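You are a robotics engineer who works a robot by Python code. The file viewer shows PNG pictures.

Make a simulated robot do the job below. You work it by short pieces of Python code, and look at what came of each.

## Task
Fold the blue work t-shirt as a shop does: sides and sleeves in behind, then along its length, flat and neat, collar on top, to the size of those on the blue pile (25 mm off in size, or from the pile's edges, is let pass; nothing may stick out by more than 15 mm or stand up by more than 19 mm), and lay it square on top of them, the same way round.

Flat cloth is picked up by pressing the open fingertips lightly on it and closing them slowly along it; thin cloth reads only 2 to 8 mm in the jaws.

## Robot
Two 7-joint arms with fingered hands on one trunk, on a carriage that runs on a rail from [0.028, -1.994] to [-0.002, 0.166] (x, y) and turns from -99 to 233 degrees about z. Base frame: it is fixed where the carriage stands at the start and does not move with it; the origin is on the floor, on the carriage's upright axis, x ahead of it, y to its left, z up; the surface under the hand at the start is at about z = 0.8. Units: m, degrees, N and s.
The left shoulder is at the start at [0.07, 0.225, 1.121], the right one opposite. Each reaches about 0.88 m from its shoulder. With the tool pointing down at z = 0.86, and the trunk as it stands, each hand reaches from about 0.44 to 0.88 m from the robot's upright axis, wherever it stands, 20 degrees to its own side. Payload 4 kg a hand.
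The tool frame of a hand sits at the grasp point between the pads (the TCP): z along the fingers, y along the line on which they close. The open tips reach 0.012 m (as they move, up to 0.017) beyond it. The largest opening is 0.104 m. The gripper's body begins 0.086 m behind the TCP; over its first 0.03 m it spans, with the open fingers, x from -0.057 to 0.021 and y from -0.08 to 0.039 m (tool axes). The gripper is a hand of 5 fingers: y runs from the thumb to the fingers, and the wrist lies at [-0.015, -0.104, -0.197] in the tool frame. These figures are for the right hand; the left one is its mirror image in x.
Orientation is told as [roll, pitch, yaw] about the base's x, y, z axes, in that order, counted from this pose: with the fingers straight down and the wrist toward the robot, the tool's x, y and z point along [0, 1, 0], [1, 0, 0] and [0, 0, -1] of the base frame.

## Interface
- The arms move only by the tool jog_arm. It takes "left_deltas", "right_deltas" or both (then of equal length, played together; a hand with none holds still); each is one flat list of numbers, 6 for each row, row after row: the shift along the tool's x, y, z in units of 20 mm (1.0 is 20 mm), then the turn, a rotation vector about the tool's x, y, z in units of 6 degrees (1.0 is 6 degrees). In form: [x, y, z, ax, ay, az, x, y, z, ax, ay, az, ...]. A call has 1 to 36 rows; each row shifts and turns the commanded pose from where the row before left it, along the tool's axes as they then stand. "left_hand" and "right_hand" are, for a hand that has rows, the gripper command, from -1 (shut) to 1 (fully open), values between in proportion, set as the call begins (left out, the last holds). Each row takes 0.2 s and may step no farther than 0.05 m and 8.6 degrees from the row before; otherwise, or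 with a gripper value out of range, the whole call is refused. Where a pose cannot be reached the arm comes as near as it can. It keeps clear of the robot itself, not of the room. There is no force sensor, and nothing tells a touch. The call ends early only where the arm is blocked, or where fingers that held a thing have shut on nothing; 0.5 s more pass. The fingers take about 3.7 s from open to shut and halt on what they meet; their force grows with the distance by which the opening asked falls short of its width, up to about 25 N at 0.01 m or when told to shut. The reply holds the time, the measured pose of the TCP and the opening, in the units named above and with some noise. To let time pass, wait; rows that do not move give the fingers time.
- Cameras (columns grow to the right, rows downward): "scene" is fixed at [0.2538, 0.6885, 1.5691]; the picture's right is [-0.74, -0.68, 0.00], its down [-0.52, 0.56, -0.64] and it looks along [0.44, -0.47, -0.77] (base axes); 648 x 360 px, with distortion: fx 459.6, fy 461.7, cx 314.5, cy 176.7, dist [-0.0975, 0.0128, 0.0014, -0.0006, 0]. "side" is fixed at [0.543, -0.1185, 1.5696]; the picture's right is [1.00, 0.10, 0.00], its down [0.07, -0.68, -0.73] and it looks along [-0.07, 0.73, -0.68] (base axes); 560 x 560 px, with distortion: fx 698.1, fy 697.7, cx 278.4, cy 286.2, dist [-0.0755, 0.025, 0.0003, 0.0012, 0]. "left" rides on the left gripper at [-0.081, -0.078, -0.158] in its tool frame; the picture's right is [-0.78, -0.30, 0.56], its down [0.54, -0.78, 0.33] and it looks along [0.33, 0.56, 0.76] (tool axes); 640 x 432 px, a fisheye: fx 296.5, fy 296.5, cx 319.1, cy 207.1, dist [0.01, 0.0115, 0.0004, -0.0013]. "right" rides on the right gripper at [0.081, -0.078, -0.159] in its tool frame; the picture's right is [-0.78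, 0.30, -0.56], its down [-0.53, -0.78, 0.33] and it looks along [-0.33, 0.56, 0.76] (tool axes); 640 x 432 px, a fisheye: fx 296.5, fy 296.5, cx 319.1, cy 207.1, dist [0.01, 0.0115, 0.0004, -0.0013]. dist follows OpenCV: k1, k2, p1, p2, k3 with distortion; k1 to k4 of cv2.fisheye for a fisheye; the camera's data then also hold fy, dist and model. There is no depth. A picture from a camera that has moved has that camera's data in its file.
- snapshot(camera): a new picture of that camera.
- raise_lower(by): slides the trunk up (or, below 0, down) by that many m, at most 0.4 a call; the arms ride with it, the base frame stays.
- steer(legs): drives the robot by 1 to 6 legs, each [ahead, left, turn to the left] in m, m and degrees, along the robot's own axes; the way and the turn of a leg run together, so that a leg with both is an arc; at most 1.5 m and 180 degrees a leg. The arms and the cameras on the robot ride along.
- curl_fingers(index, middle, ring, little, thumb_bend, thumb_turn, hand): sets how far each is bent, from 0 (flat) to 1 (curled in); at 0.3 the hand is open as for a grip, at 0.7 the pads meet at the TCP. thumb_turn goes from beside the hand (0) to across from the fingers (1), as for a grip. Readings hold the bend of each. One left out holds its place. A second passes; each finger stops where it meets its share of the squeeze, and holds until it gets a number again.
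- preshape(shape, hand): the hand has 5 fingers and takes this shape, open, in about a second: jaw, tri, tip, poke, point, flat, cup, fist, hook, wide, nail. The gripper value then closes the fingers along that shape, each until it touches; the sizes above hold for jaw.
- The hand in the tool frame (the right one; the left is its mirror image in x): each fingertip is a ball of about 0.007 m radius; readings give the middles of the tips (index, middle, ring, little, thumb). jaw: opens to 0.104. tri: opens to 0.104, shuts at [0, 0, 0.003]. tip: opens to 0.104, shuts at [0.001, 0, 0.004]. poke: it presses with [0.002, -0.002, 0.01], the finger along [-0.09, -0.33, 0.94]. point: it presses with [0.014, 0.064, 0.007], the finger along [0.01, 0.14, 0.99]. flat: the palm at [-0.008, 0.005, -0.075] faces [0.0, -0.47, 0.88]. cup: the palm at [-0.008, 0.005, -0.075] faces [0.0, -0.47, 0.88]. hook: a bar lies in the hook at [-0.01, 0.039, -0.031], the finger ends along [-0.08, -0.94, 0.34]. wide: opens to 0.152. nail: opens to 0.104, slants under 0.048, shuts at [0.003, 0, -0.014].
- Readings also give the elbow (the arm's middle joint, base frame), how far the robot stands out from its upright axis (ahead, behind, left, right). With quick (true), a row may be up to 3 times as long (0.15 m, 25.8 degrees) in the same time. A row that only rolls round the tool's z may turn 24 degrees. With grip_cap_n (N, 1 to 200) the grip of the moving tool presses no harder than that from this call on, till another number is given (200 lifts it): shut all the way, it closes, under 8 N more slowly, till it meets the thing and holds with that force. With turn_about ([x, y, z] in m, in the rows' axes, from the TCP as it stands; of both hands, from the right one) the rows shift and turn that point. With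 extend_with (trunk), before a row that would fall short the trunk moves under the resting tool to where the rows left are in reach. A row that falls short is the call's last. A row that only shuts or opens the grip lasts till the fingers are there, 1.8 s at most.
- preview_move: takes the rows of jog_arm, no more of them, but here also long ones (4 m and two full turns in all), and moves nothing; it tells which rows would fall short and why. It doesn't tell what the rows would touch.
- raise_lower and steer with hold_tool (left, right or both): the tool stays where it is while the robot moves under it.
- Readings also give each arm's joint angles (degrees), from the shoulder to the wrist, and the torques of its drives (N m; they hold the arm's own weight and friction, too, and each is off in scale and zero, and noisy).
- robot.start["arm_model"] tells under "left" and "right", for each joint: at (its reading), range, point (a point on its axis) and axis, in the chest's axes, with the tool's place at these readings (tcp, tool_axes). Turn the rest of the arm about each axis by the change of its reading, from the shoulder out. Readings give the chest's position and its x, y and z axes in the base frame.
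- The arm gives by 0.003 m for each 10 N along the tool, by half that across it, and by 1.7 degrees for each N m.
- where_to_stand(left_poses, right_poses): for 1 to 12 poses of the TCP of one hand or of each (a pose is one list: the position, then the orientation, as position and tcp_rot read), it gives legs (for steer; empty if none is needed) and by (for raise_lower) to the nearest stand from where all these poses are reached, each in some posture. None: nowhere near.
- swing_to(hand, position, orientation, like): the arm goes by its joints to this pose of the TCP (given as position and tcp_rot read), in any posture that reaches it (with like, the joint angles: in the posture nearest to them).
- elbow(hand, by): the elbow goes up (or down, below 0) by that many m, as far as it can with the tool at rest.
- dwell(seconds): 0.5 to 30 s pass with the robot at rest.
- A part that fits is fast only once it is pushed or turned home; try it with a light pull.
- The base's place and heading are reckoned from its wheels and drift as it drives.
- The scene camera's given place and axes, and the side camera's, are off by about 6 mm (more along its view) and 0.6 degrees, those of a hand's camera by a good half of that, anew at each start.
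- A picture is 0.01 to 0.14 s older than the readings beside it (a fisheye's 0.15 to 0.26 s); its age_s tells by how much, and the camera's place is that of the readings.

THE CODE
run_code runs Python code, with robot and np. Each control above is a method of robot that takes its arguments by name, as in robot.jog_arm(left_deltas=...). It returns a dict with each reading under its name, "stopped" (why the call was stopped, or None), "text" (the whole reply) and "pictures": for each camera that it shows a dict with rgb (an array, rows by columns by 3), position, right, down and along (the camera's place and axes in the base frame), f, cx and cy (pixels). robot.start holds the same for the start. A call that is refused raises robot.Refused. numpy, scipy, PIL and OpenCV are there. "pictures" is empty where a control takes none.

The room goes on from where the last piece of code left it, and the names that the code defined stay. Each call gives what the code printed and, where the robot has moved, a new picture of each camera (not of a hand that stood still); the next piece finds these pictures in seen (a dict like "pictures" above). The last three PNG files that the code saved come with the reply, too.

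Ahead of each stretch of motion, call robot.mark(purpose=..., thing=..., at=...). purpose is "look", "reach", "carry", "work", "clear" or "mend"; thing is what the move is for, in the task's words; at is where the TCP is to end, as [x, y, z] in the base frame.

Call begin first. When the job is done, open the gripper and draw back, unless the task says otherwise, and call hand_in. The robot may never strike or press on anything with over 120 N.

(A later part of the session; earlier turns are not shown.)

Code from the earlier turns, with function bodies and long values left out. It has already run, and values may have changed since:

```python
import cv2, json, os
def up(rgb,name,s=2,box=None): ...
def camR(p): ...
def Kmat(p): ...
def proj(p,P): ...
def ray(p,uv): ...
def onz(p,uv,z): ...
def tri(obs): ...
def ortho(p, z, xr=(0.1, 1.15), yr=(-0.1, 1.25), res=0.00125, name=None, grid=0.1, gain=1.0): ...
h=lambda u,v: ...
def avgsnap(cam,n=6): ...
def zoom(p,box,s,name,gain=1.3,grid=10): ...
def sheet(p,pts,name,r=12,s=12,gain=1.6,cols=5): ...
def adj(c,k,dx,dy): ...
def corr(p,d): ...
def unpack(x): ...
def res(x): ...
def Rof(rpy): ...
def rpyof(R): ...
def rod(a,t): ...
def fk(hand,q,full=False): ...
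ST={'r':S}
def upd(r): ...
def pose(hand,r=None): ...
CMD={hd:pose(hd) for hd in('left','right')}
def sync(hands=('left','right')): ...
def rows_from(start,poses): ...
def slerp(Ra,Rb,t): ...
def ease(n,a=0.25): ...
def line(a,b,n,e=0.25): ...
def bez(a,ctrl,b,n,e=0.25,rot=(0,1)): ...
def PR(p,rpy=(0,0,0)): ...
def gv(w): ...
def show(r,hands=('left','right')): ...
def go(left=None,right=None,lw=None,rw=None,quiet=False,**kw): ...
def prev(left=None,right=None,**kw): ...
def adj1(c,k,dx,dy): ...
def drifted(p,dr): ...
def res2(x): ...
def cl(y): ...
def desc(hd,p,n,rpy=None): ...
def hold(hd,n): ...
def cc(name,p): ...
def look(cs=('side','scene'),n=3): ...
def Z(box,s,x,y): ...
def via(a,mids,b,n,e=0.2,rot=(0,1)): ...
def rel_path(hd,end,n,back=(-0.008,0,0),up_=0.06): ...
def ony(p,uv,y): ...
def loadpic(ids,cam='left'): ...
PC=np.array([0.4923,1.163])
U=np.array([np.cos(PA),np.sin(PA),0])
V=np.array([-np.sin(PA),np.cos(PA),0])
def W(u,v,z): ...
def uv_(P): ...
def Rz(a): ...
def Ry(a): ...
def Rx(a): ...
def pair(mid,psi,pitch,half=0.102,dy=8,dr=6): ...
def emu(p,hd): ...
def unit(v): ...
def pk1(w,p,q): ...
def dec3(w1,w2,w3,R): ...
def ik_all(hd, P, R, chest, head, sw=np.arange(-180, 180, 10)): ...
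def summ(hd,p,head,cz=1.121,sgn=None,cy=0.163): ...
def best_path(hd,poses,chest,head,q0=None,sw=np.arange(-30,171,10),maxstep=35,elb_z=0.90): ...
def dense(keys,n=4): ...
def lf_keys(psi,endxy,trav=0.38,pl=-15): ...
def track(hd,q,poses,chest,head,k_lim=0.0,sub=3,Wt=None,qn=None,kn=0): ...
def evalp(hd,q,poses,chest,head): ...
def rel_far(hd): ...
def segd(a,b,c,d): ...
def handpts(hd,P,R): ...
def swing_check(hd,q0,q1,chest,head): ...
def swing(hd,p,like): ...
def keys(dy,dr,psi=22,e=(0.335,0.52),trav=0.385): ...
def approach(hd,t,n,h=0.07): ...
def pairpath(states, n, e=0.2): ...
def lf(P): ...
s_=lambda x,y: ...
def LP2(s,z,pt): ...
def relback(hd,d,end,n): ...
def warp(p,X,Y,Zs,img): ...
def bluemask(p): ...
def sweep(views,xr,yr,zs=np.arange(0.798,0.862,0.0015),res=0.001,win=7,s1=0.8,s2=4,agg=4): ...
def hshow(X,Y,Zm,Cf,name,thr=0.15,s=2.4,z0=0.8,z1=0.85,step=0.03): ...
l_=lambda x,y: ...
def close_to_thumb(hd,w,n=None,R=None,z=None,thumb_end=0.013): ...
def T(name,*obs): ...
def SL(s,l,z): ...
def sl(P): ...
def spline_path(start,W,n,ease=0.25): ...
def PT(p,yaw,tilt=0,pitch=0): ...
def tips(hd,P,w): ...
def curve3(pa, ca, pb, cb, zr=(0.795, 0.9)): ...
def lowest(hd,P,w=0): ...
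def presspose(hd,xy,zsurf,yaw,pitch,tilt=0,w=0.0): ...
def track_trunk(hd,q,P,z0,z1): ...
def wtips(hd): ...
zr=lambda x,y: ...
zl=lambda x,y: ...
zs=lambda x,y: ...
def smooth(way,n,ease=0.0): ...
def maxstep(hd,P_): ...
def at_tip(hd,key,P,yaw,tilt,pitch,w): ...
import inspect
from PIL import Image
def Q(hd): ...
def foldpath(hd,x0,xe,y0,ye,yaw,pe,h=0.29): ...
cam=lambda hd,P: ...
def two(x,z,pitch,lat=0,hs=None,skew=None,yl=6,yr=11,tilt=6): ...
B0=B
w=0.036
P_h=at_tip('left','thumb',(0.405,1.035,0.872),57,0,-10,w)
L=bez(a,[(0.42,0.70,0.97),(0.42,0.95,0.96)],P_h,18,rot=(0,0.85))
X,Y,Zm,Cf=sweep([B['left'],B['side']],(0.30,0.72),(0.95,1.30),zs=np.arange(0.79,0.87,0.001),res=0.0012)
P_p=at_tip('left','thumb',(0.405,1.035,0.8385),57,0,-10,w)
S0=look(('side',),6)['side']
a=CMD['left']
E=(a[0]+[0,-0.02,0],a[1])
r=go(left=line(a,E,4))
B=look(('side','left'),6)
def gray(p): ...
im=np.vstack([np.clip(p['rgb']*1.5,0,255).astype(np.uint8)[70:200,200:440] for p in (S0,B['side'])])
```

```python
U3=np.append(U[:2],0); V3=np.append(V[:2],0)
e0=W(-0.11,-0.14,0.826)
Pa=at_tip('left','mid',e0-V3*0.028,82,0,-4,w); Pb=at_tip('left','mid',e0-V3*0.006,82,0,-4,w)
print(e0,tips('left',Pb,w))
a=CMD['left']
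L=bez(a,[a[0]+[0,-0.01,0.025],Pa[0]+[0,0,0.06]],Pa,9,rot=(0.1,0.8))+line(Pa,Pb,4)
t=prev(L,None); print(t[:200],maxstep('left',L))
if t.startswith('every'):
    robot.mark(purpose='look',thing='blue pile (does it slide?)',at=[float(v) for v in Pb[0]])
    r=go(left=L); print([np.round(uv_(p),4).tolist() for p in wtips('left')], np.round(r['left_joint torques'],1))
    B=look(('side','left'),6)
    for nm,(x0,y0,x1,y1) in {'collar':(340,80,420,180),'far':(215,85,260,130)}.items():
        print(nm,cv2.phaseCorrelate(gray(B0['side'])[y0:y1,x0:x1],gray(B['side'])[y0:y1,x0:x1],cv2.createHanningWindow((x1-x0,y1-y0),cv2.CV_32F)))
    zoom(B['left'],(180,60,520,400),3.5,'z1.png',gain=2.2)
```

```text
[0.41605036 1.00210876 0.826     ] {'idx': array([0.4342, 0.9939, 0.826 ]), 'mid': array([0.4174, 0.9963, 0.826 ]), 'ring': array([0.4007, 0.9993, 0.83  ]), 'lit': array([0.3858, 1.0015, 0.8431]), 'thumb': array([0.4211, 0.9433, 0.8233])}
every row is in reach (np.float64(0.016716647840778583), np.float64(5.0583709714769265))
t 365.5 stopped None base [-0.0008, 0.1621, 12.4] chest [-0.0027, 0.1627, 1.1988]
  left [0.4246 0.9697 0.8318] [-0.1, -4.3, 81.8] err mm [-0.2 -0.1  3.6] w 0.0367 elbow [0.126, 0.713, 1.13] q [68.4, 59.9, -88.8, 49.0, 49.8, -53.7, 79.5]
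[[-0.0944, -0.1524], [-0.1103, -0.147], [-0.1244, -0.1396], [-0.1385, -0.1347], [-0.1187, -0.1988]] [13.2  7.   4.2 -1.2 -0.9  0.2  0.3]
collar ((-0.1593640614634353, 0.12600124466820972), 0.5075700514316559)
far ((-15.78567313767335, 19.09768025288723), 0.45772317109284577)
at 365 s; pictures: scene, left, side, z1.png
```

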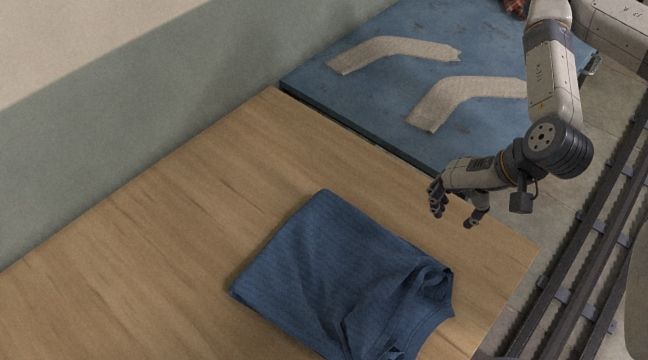

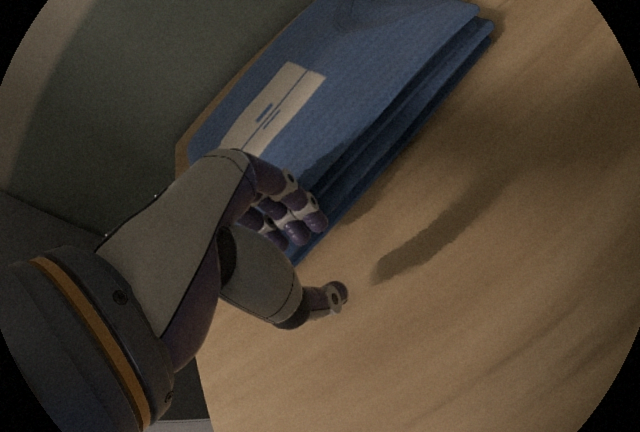

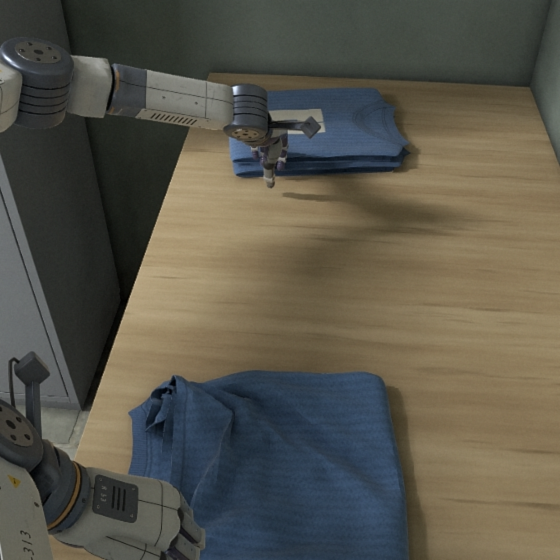

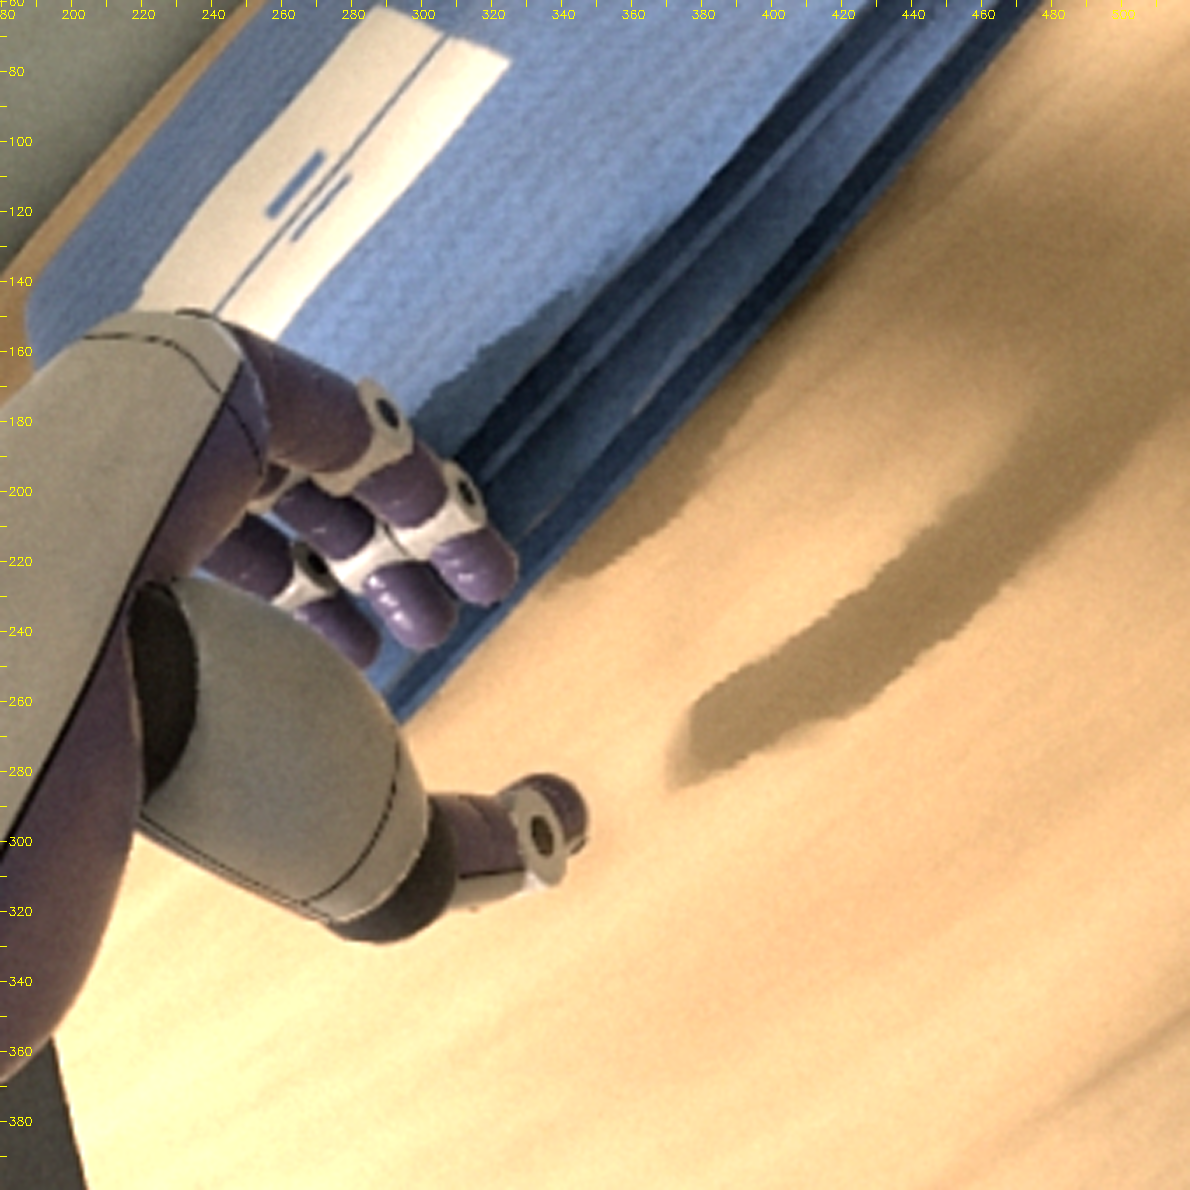

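```python
S0=B['side']; t0=np.array(r['left_joint torques'])
a=CMD['left']; E=(a[0]+V3*0.007,a[1])
r=go(left=line(a,E,2)); print([np.round(uv_(p),4).tolist() for p in wtips('left')], np.round(r['left_joint torques'],1), r['left_bend'])
B=look(('side','left'),6)
for nm,(x0,y0,x1,y1) in {'collar':(340,80,420,180),'N0':(222,145,258,185)}.items():
    print(nm,cv2.phaseCorrelate(gray(S0)[y0:y1,x0:x1],gray(B['side'])[y0:y1,x0:x1],cv2.createHanningWindow((x1-x0,y1-y0),cv2.CV_32F)))
zoom(B['left'],(180,60,520,400),3.5,'z1.png',gain=2.2)
```

```text
t 366.5 stopped None base [-0.0008, 0.1621, 12.4] chest [-0.0027, 0.1626, 1.1988]
  left [0.4229 0.9767 0.8315] [-0.1, -4.4, 81.8] err mm [-0.3  0.1  3.3] w 0.0366 elbow [0.129, 0.712, 1.129] q [68.2, 59.4, -88.4, 46.8, 50.4, -52.6, 77.9]
[[-0.0945, -0.1452], [-0.1101, -0.1391], [-0.1245, -0.1324], [-0.1386, -0.1276], [-0.1188, -0.1916]] [13.4  6.4  3.7 -1.  -0.9  0.2  0.2] [0.56, 0.56, 0.56, 0.56, 0.55, 1.0]
collar ((0.30844261305234966, 0.26796733841025855), 0.9667098274230957)
N0 ((0.6278202444733942, 0.20950008948314292), 0.31237089104122584)
at 367 s; pictures: scene, left, side, z1.png
```

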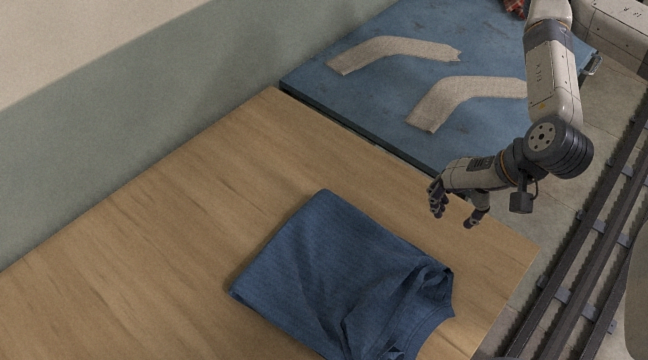

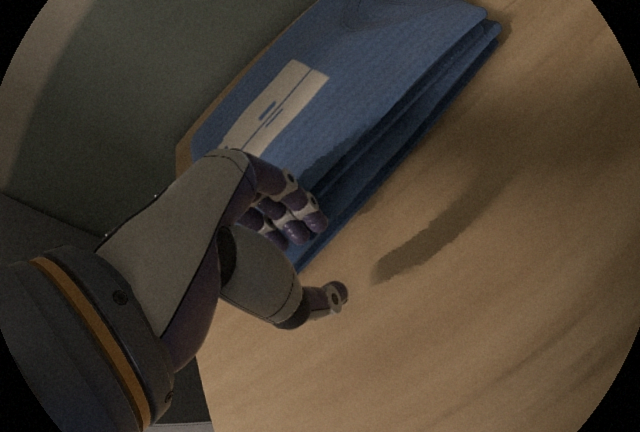

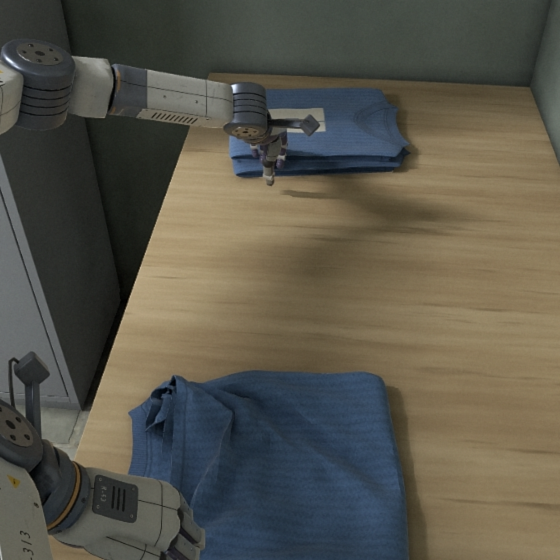

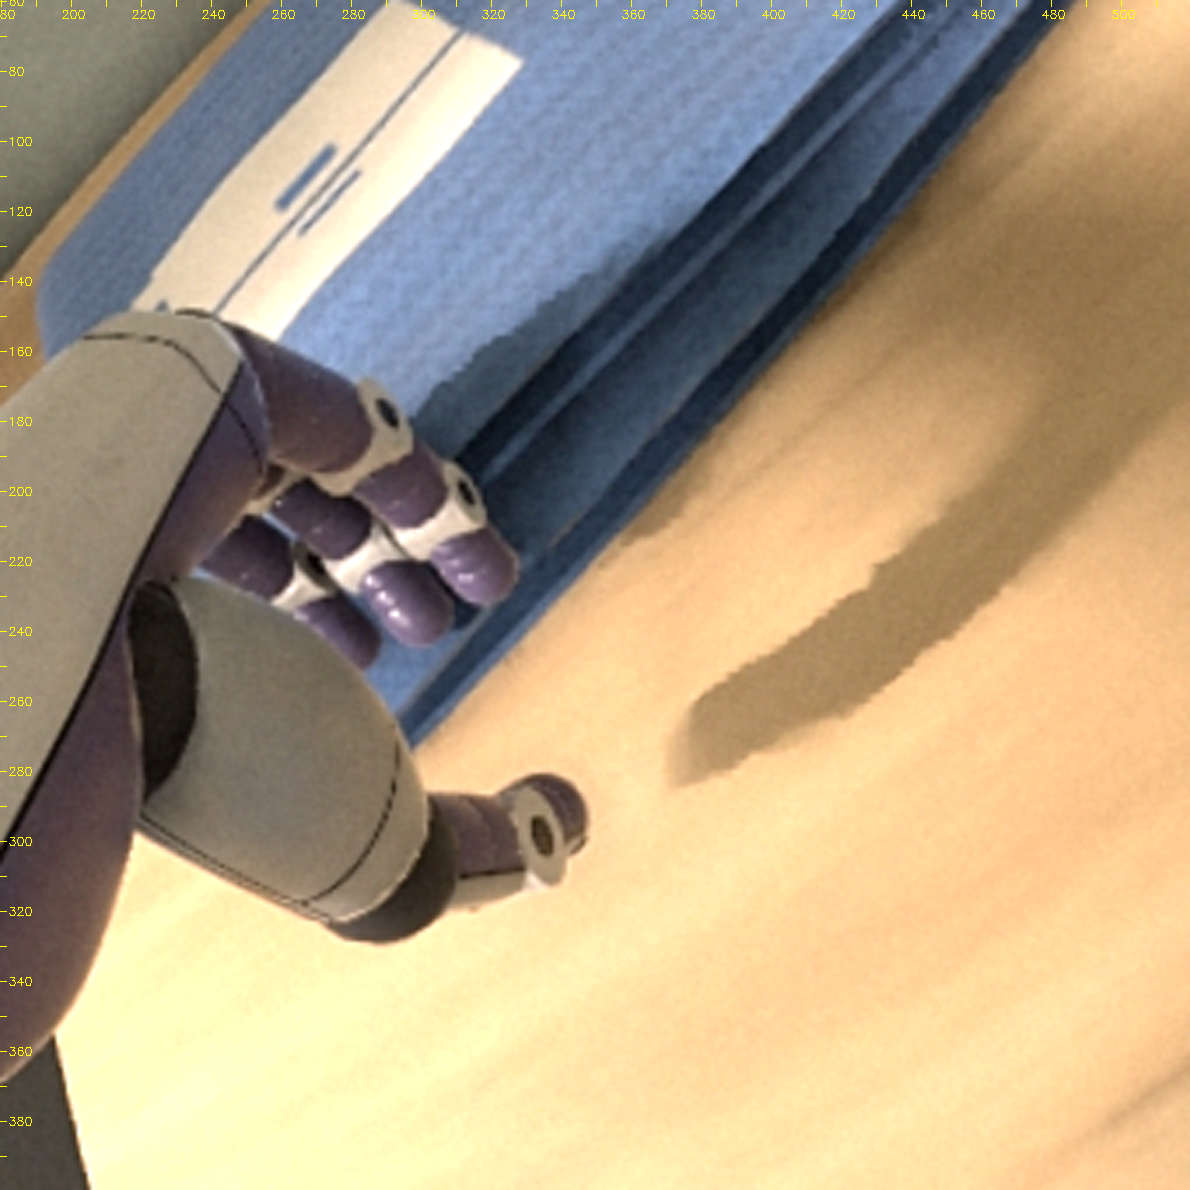

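```python
im=np.vstack([np.clip(p['rgb']*1.5,0,255).astype(np.uint8)[75:190,210:430] for p in (B0['side'],S0,B['side'])])
Image.fromarray(cv2.resize(im,None,fx=5,fy=5,interpolation=cv2.INTER_CUBIC)).save('z1.png')
g0,g1=gray(B0['side']),gray(B['side'])
im=np.dstack([g0,g1,g1])[75:190,210:430]; Image.fromarray(cv2.resize(np.clip(im*1.6,0,255).astype(np.uint8),None,fx=6,fy=6,interpolation=cv2.INTER_CUBIC)).save('z2.png')
```

```text
at 367 s; pictures: z1.png, z2.png
```

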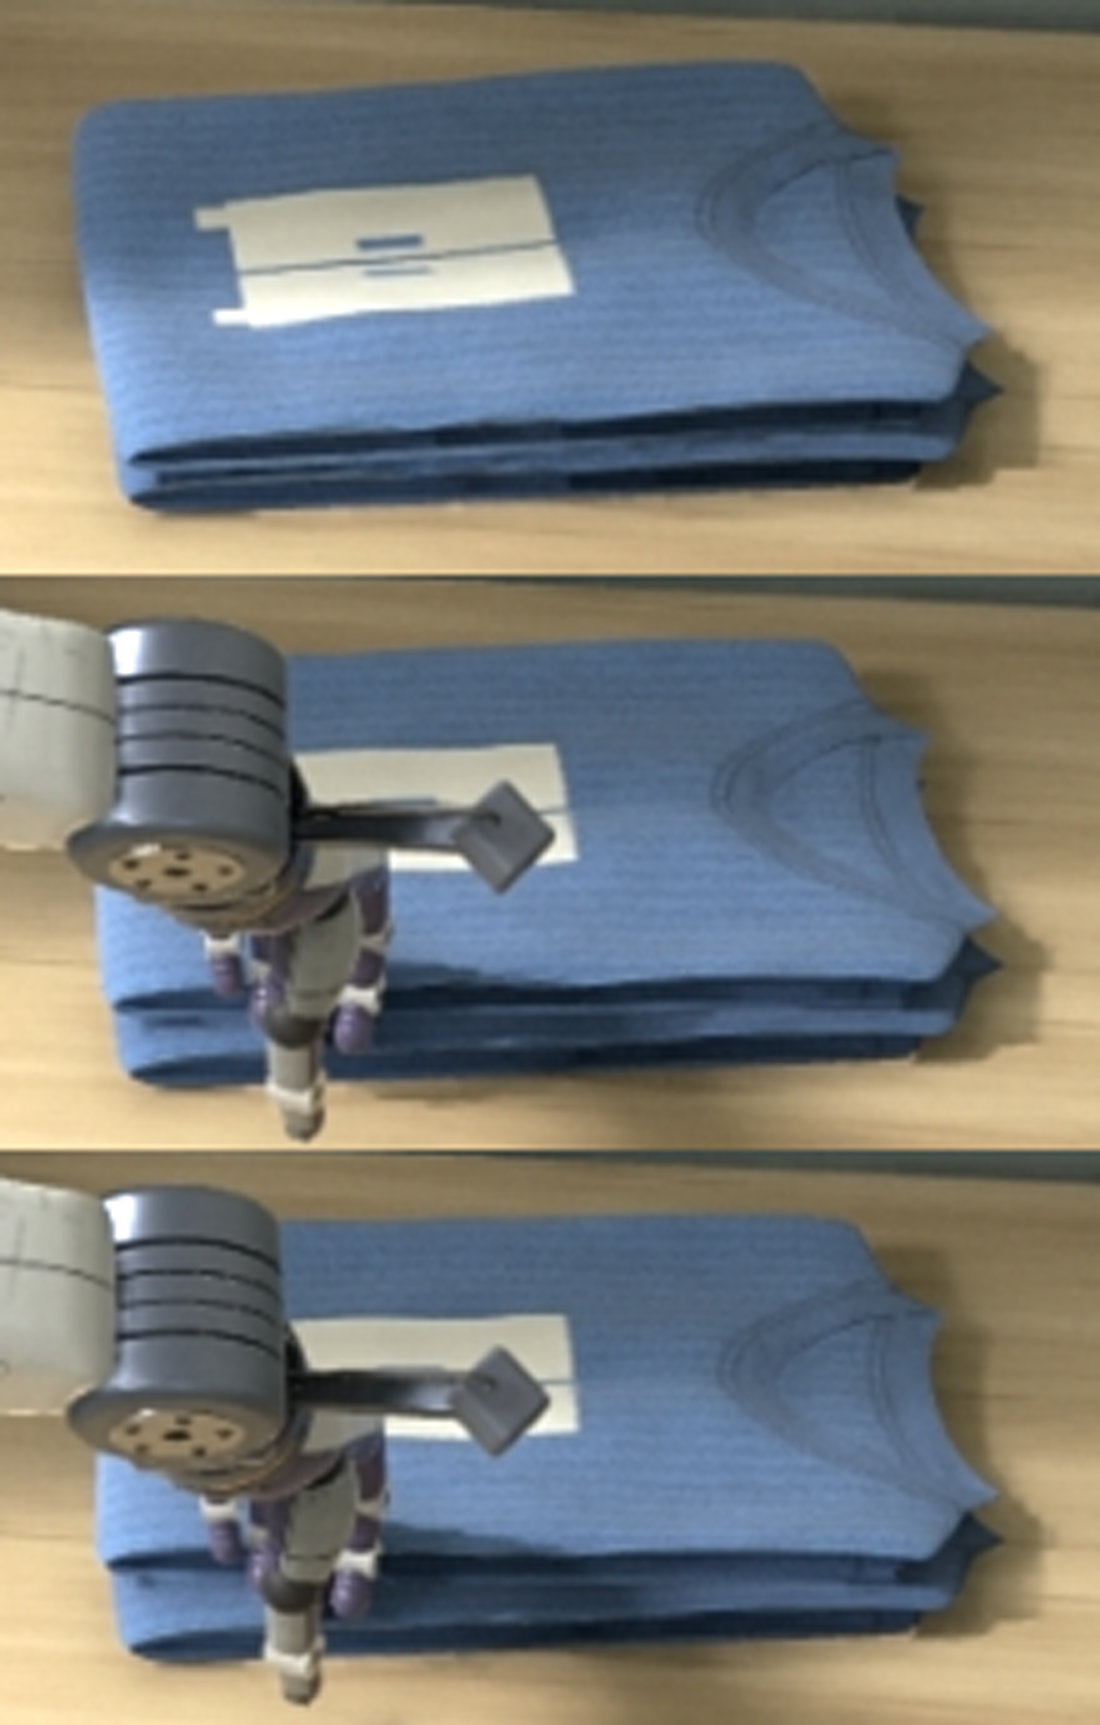

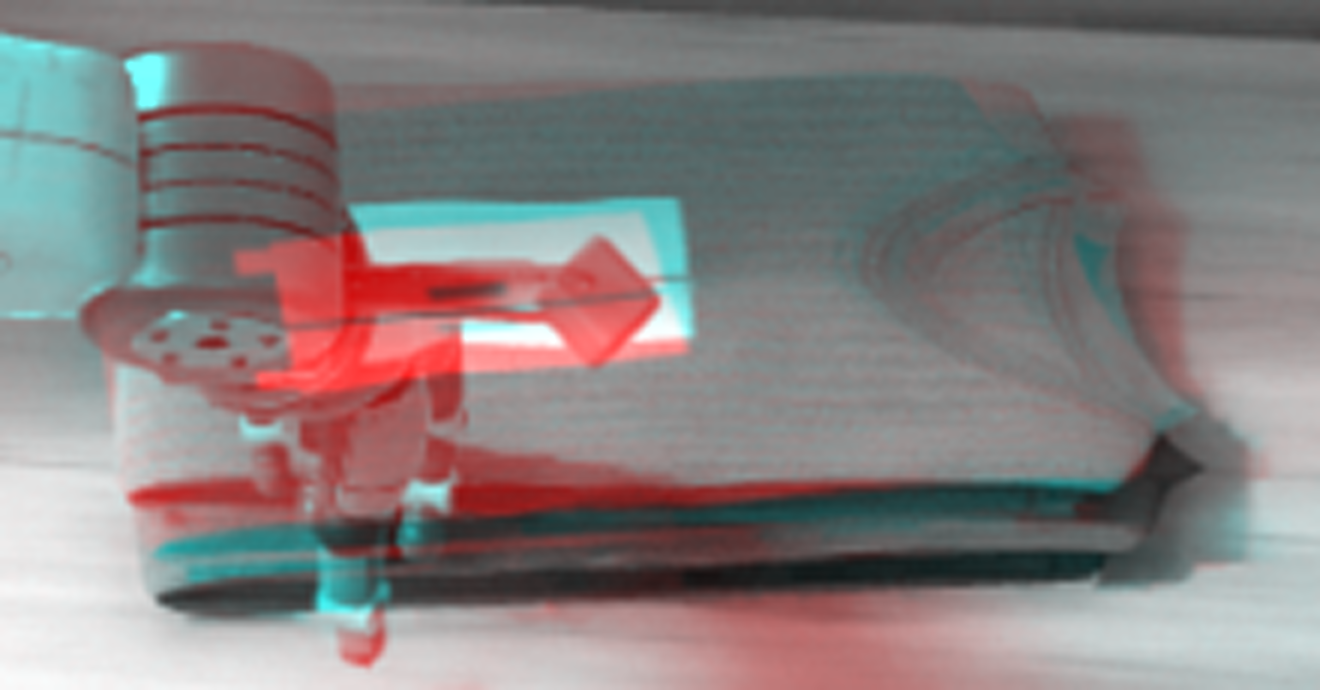

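```python
a=CMD['left']
E=PT(a[0]-np.array([np.cos(np.radians(82)),np.sin(np.radians(82)),0])*0.085+[-0.012,0,0.03],88,0,8)
L=bez(a,[a[0]-V3*0.03+[0,0,0.005]],E,6)
robot.mark(purpose='reach',thing='blue pile (draw it into reach)',at=[float(v) for v in E[0]])
go(left=L)
r=upd(robot.preshape(shape='flat',hand='left')); show(r,['left']); print(np.round(r['left_fingertips'],4).tolist(), r['left_bend'])
print([np.append(np.round(uv_(p),4),round(p[2],4)).tolist() for p in wtips('left')])
B=look(('side','left'),6)
Image.fromarray(np.clip(B['left']['rgb']*2.0,0,255).astype(np.uint8)).resize((1280,864),Image.LANCZOS).save('hands.png')
zoom(B['side'],(190,70,430,230),6,'z1.png',gain=1.5)
```

```text
t 368.1 stopped None base [-0.0008, 0.1621, 12.4] chest [-0.0026, 0.1629, 1.1988]
  left [0.3989 0.892  0.8613] [0.1, 7.7, 88.1] err mm [-0.5 -0.4  3.1] w 0.0367 elbow [0.084, 0.728, 1.152] q [70.1, 68.3, -84.3, 68.2, 57.7, -70.4, 84.6]
t 369.0 stopped None base [-0.0008, 0.1621, 12.4] chest [-0.0027, 0.1629, 1.1988]
  left [0.3991 0.8922 0.8611] [0.1, 7.8, 88.1] err mm [-0.3 -0.2  2.9] w 0.0961 elbow [0.084, 0.728, 1.152] q [70.2, 68.2, -84.3, 68.1, 57.8, -70.3, 84.4]
[[-0.0109, 0.0924, -0.0197], [0.0102, 0.1027, -0.0162], [0.0321, 0.0913, -0.0175], [0.054, 0.0714, -0.0323], [-0.0473, 0.0521, -0.0464]] [0.05, 0.02, 0.06, 0.07, 0.32, 0.1]
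[[-0.1163, -0.1551, 0.8681], [-0.1343, -0.1403, 0.8632], [-0.1584, -0.1454, 0.8661], [-0.184, -0.157, 0.8835], [-0.0903, -0.1994, 0.8999]]
at 369 s; pictures: scene, left, side, hands.png, z1.png
```

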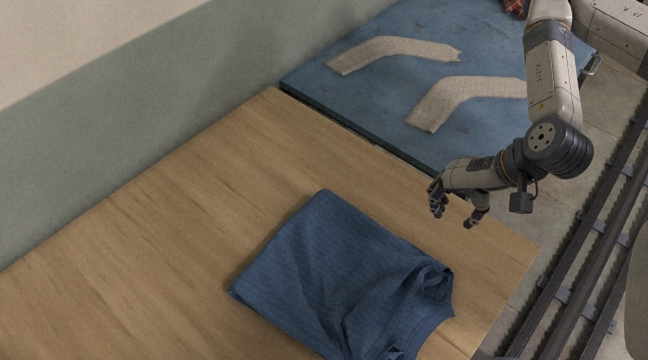

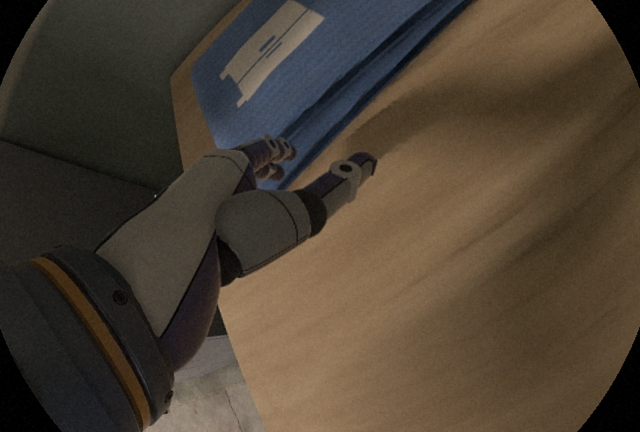

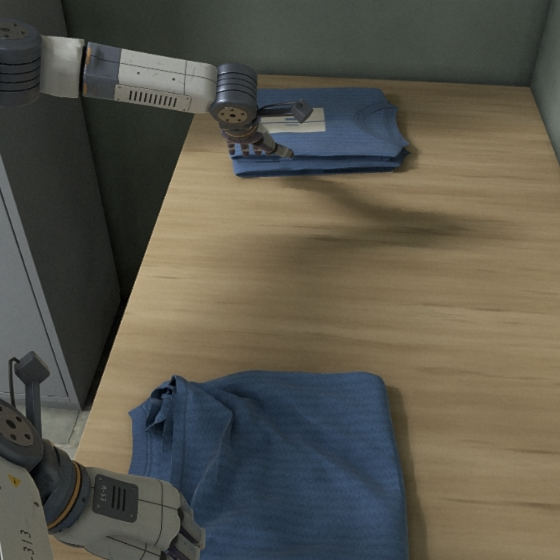

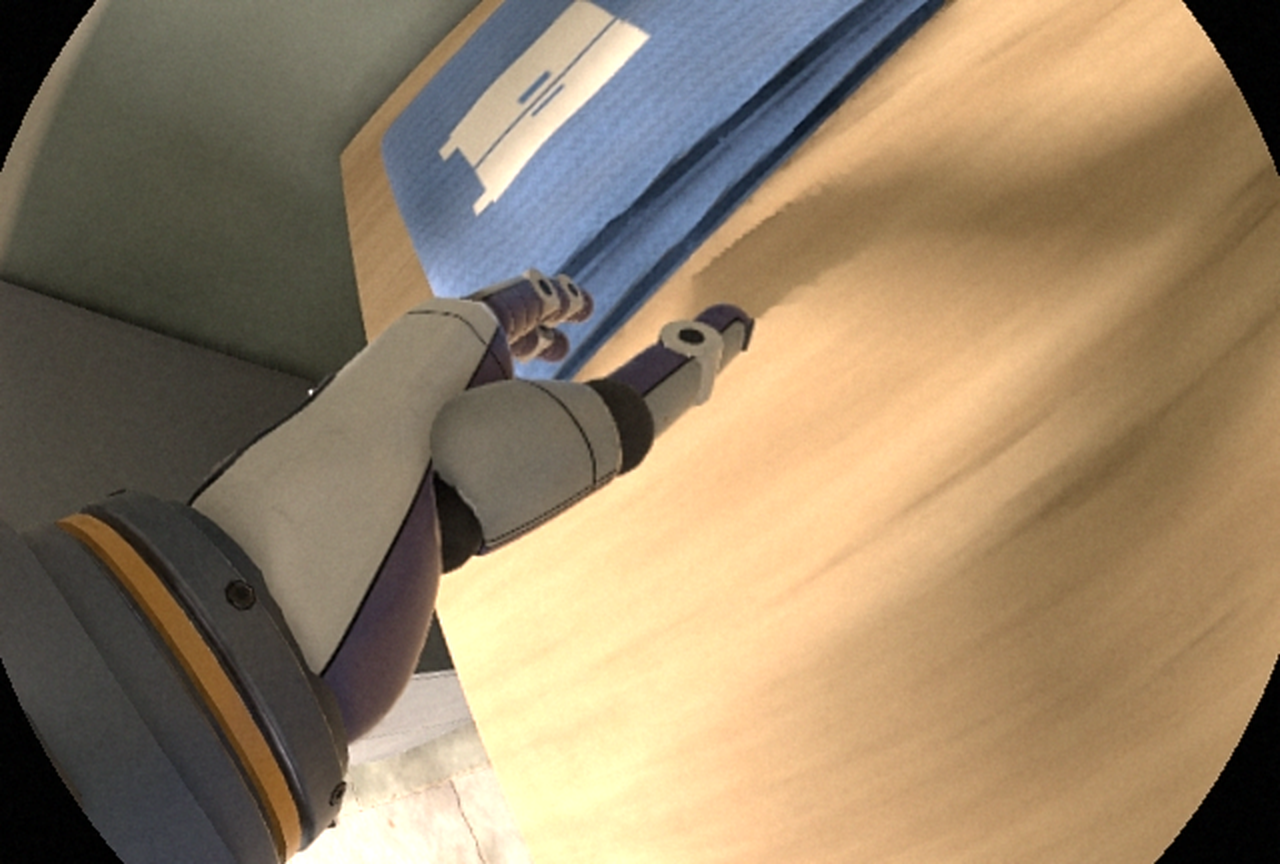

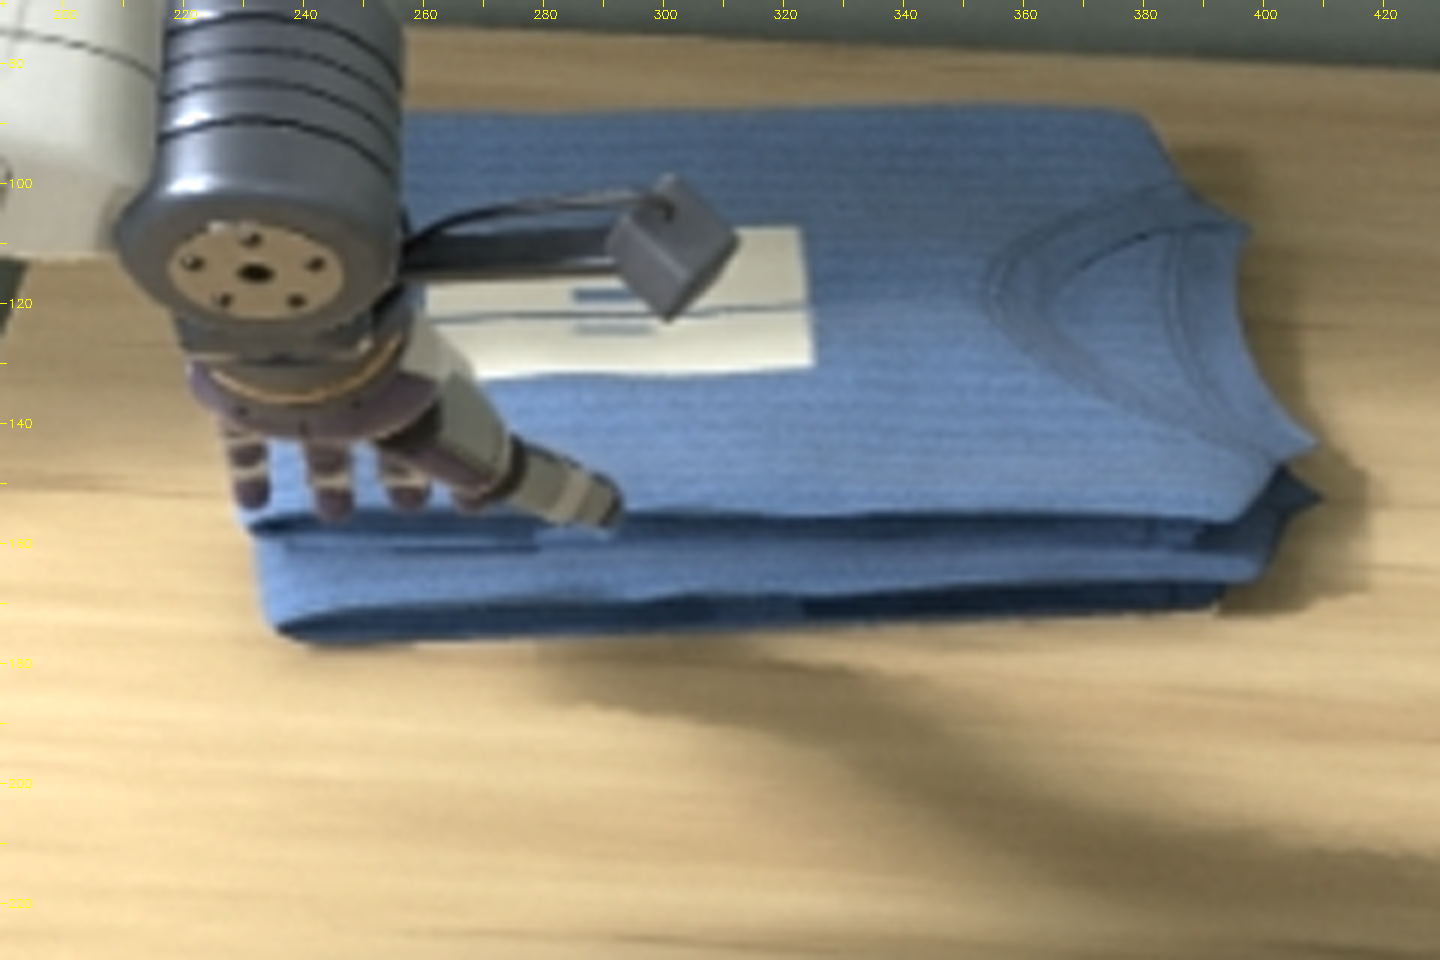

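```python
B=look(['scene','side','left'],1)
for k in B: 
    Image.fromarray(B[k]['rgb']).save(f'/tmp/c_{k}.png')
r=ST['r']
print(r['text'])
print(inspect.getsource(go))
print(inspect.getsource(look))
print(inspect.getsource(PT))
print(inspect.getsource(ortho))
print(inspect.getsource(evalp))
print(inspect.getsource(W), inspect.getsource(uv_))
```

```text
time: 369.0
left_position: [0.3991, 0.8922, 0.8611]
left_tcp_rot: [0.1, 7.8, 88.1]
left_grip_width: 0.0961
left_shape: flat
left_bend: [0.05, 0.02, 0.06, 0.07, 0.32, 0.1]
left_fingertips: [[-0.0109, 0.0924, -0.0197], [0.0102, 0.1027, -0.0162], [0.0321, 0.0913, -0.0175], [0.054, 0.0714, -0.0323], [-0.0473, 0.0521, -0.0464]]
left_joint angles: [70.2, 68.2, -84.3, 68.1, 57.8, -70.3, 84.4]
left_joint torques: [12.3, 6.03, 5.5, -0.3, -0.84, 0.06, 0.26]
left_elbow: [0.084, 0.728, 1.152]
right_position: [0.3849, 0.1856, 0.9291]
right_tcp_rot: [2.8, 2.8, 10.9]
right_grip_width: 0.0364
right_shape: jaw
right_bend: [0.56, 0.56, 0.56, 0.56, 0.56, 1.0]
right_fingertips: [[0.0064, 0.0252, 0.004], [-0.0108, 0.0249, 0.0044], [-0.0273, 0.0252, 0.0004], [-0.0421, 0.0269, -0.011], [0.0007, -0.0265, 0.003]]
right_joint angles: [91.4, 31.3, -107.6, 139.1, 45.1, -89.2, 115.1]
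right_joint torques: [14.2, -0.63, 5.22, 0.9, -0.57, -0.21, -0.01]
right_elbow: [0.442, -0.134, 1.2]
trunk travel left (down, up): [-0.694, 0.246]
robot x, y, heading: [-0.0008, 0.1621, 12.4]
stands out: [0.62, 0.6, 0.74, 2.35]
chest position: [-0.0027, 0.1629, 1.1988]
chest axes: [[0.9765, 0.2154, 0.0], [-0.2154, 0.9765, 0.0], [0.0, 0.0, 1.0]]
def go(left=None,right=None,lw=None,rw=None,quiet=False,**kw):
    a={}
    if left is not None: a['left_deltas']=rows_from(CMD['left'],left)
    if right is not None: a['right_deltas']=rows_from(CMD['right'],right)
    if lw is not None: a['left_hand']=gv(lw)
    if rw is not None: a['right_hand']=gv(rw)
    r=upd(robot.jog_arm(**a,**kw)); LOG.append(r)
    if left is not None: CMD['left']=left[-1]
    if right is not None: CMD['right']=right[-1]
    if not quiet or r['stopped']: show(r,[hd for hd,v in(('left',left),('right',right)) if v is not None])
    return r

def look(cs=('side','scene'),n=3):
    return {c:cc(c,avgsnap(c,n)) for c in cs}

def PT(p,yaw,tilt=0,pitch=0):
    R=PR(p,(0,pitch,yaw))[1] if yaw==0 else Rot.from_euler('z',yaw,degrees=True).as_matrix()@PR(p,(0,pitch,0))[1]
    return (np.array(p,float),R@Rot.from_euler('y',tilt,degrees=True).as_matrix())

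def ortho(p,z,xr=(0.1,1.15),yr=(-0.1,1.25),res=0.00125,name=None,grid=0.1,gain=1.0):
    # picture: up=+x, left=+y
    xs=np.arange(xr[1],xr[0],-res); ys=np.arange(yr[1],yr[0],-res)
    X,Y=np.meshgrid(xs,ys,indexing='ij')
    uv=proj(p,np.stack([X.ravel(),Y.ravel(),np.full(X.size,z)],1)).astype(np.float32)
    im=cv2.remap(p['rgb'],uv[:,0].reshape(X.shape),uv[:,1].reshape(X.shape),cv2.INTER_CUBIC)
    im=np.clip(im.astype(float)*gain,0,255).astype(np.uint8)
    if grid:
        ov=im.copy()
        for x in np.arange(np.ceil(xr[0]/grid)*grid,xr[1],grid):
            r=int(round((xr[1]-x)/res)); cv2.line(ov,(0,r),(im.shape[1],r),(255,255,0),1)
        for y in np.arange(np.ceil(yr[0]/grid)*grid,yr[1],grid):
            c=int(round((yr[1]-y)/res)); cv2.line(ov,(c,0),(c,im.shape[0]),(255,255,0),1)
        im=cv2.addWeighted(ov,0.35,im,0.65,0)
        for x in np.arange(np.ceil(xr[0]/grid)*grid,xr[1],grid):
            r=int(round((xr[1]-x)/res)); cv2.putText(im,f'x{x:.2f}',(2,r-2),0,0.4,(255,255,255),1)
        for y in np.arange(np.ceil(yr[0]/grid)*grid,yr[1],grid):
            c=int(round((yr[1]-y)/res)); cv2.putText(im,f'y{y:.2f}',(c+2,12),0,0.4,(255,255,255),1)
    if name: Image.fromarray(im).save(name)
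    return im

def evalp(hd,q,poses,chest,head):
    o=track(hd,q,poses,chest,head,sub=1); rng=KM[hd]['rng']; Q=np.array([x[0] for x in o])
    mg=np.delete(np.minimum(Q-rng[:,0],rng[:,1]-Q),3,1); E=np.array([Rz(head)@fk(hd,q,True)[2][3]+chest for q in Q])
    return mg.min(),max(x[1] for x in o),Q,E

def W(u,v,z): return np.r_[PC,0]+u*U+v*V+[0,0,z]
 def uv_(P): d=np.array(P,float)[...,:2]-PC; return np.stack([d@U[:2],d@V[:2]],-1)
at 369 s; pictures: c_scene.png, c_side.png, c_left.png
```

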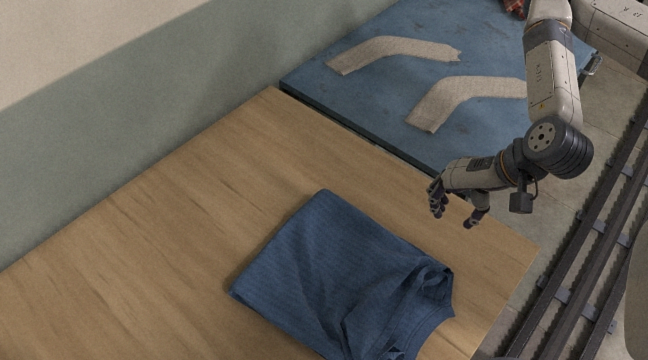

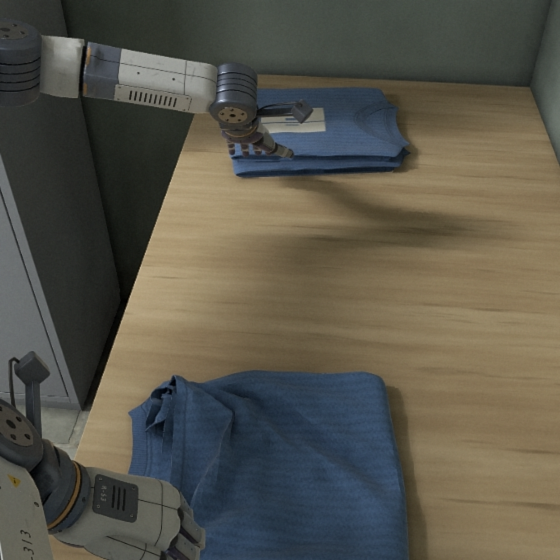

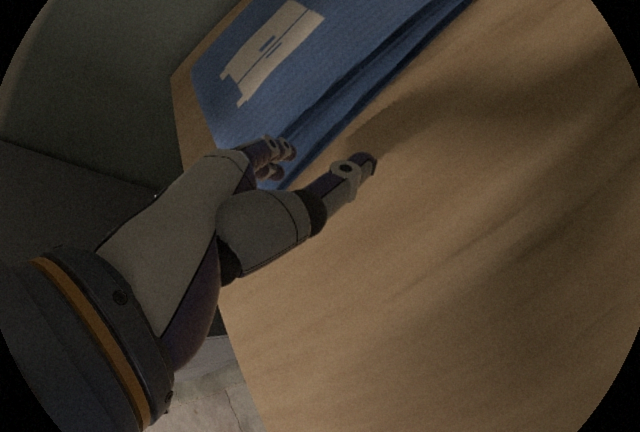

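```python
B=look(['side','left'],4)
def ortho_uv(p,z,ur=(-0.25,0.25),vr=(-0.22,0.2),res=0.0006,gain=1.5,grid=0.05):
    us=np.arange(ur[0],ur[1],res); vs=np.arange(vr[1],vr[0],-res)
    Vv,Uu=np.meshgrid(vs,us,indexing='ij')
    Pw=np.r_[PC,z][None]+Uu.ravel()[:,None]*U[None,:]+Vv.ravel()[:,None]*V[None,:]
    uv=proj(p,Pw).astype(np.float32)
    im=cv2.remap(p['rgb'],uv[:,0].reshape(Uu.shape),uv[:,1].reshape(Uu.shape),cv2.INTER_CUBIC)
    im=np.clip(im.astype(float)*gain,0,255).astype(np.uint8)
    ov=im.copy()
    for u in np.arange(np.ceil(ur[0]/grid)*grid,ur[1],grid):
        c=int(round((u-ur[0])/res)); cv2.line(ov,(c,0),(c,im.shape[0]),(255,255,0),1)
    for v in np.arange(np.ceil(vr[0]/grid)*grid,vr[1],grid):
        r_=int(round((vr[1]-v)/res)); cv2.line(ov,(0,r_),(im.shape[1],r_),(255,255,0),1)
    im=cv2.addWeighted(ov,0.3,im,0.7,0)
    for u in np.arange(np.ceil(ur[0]/grid)*grid,ur[1],grid):
        c=int(round((u-ur[0])/res)); cv2.putText(im,f'u{u:.2f}',(c+2,12),0,0.4,(255,255,255),1)
    for v in np.arange(np.ceil(vr[0]/grid)*grid,vr[1],grid):
        r_=int(round((vr[1]-v)/res)); cv2.putText(im,f'v{v:.2f}',(2,r_-2),0,0.4,(255,255,255),1)
    return im
print(U,V)
ims=[ortho_uv(B['left'],z,vr=(-0.2,-0.04),gain=3,res=0.0005) for z in (0.80,0.818,0.836)]
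Image.fromarray(np.vstack(ims)).save('/tmp/a.png')
ims=[ortho_uv(B['side'],z,vr=(-0.2,-0.04),gain=1.8,res=0.0005) for z in (0.80,0.818,0.836)]
Image.fromarray(np.vstack(ims)).save('/tmp/b.png')
print(B['left']['position'])
zoom(B['left'],(150,0,520,230),3,'/tmp/c.png',3)
```

```text
[0.97514935 0.2215485  0.        ] [-0.2215485   0.97514935  0.        ]
[0.47808528 0.83573442 1.02896261]
at 369 s; pictures: a.png, b.png, c.png
```

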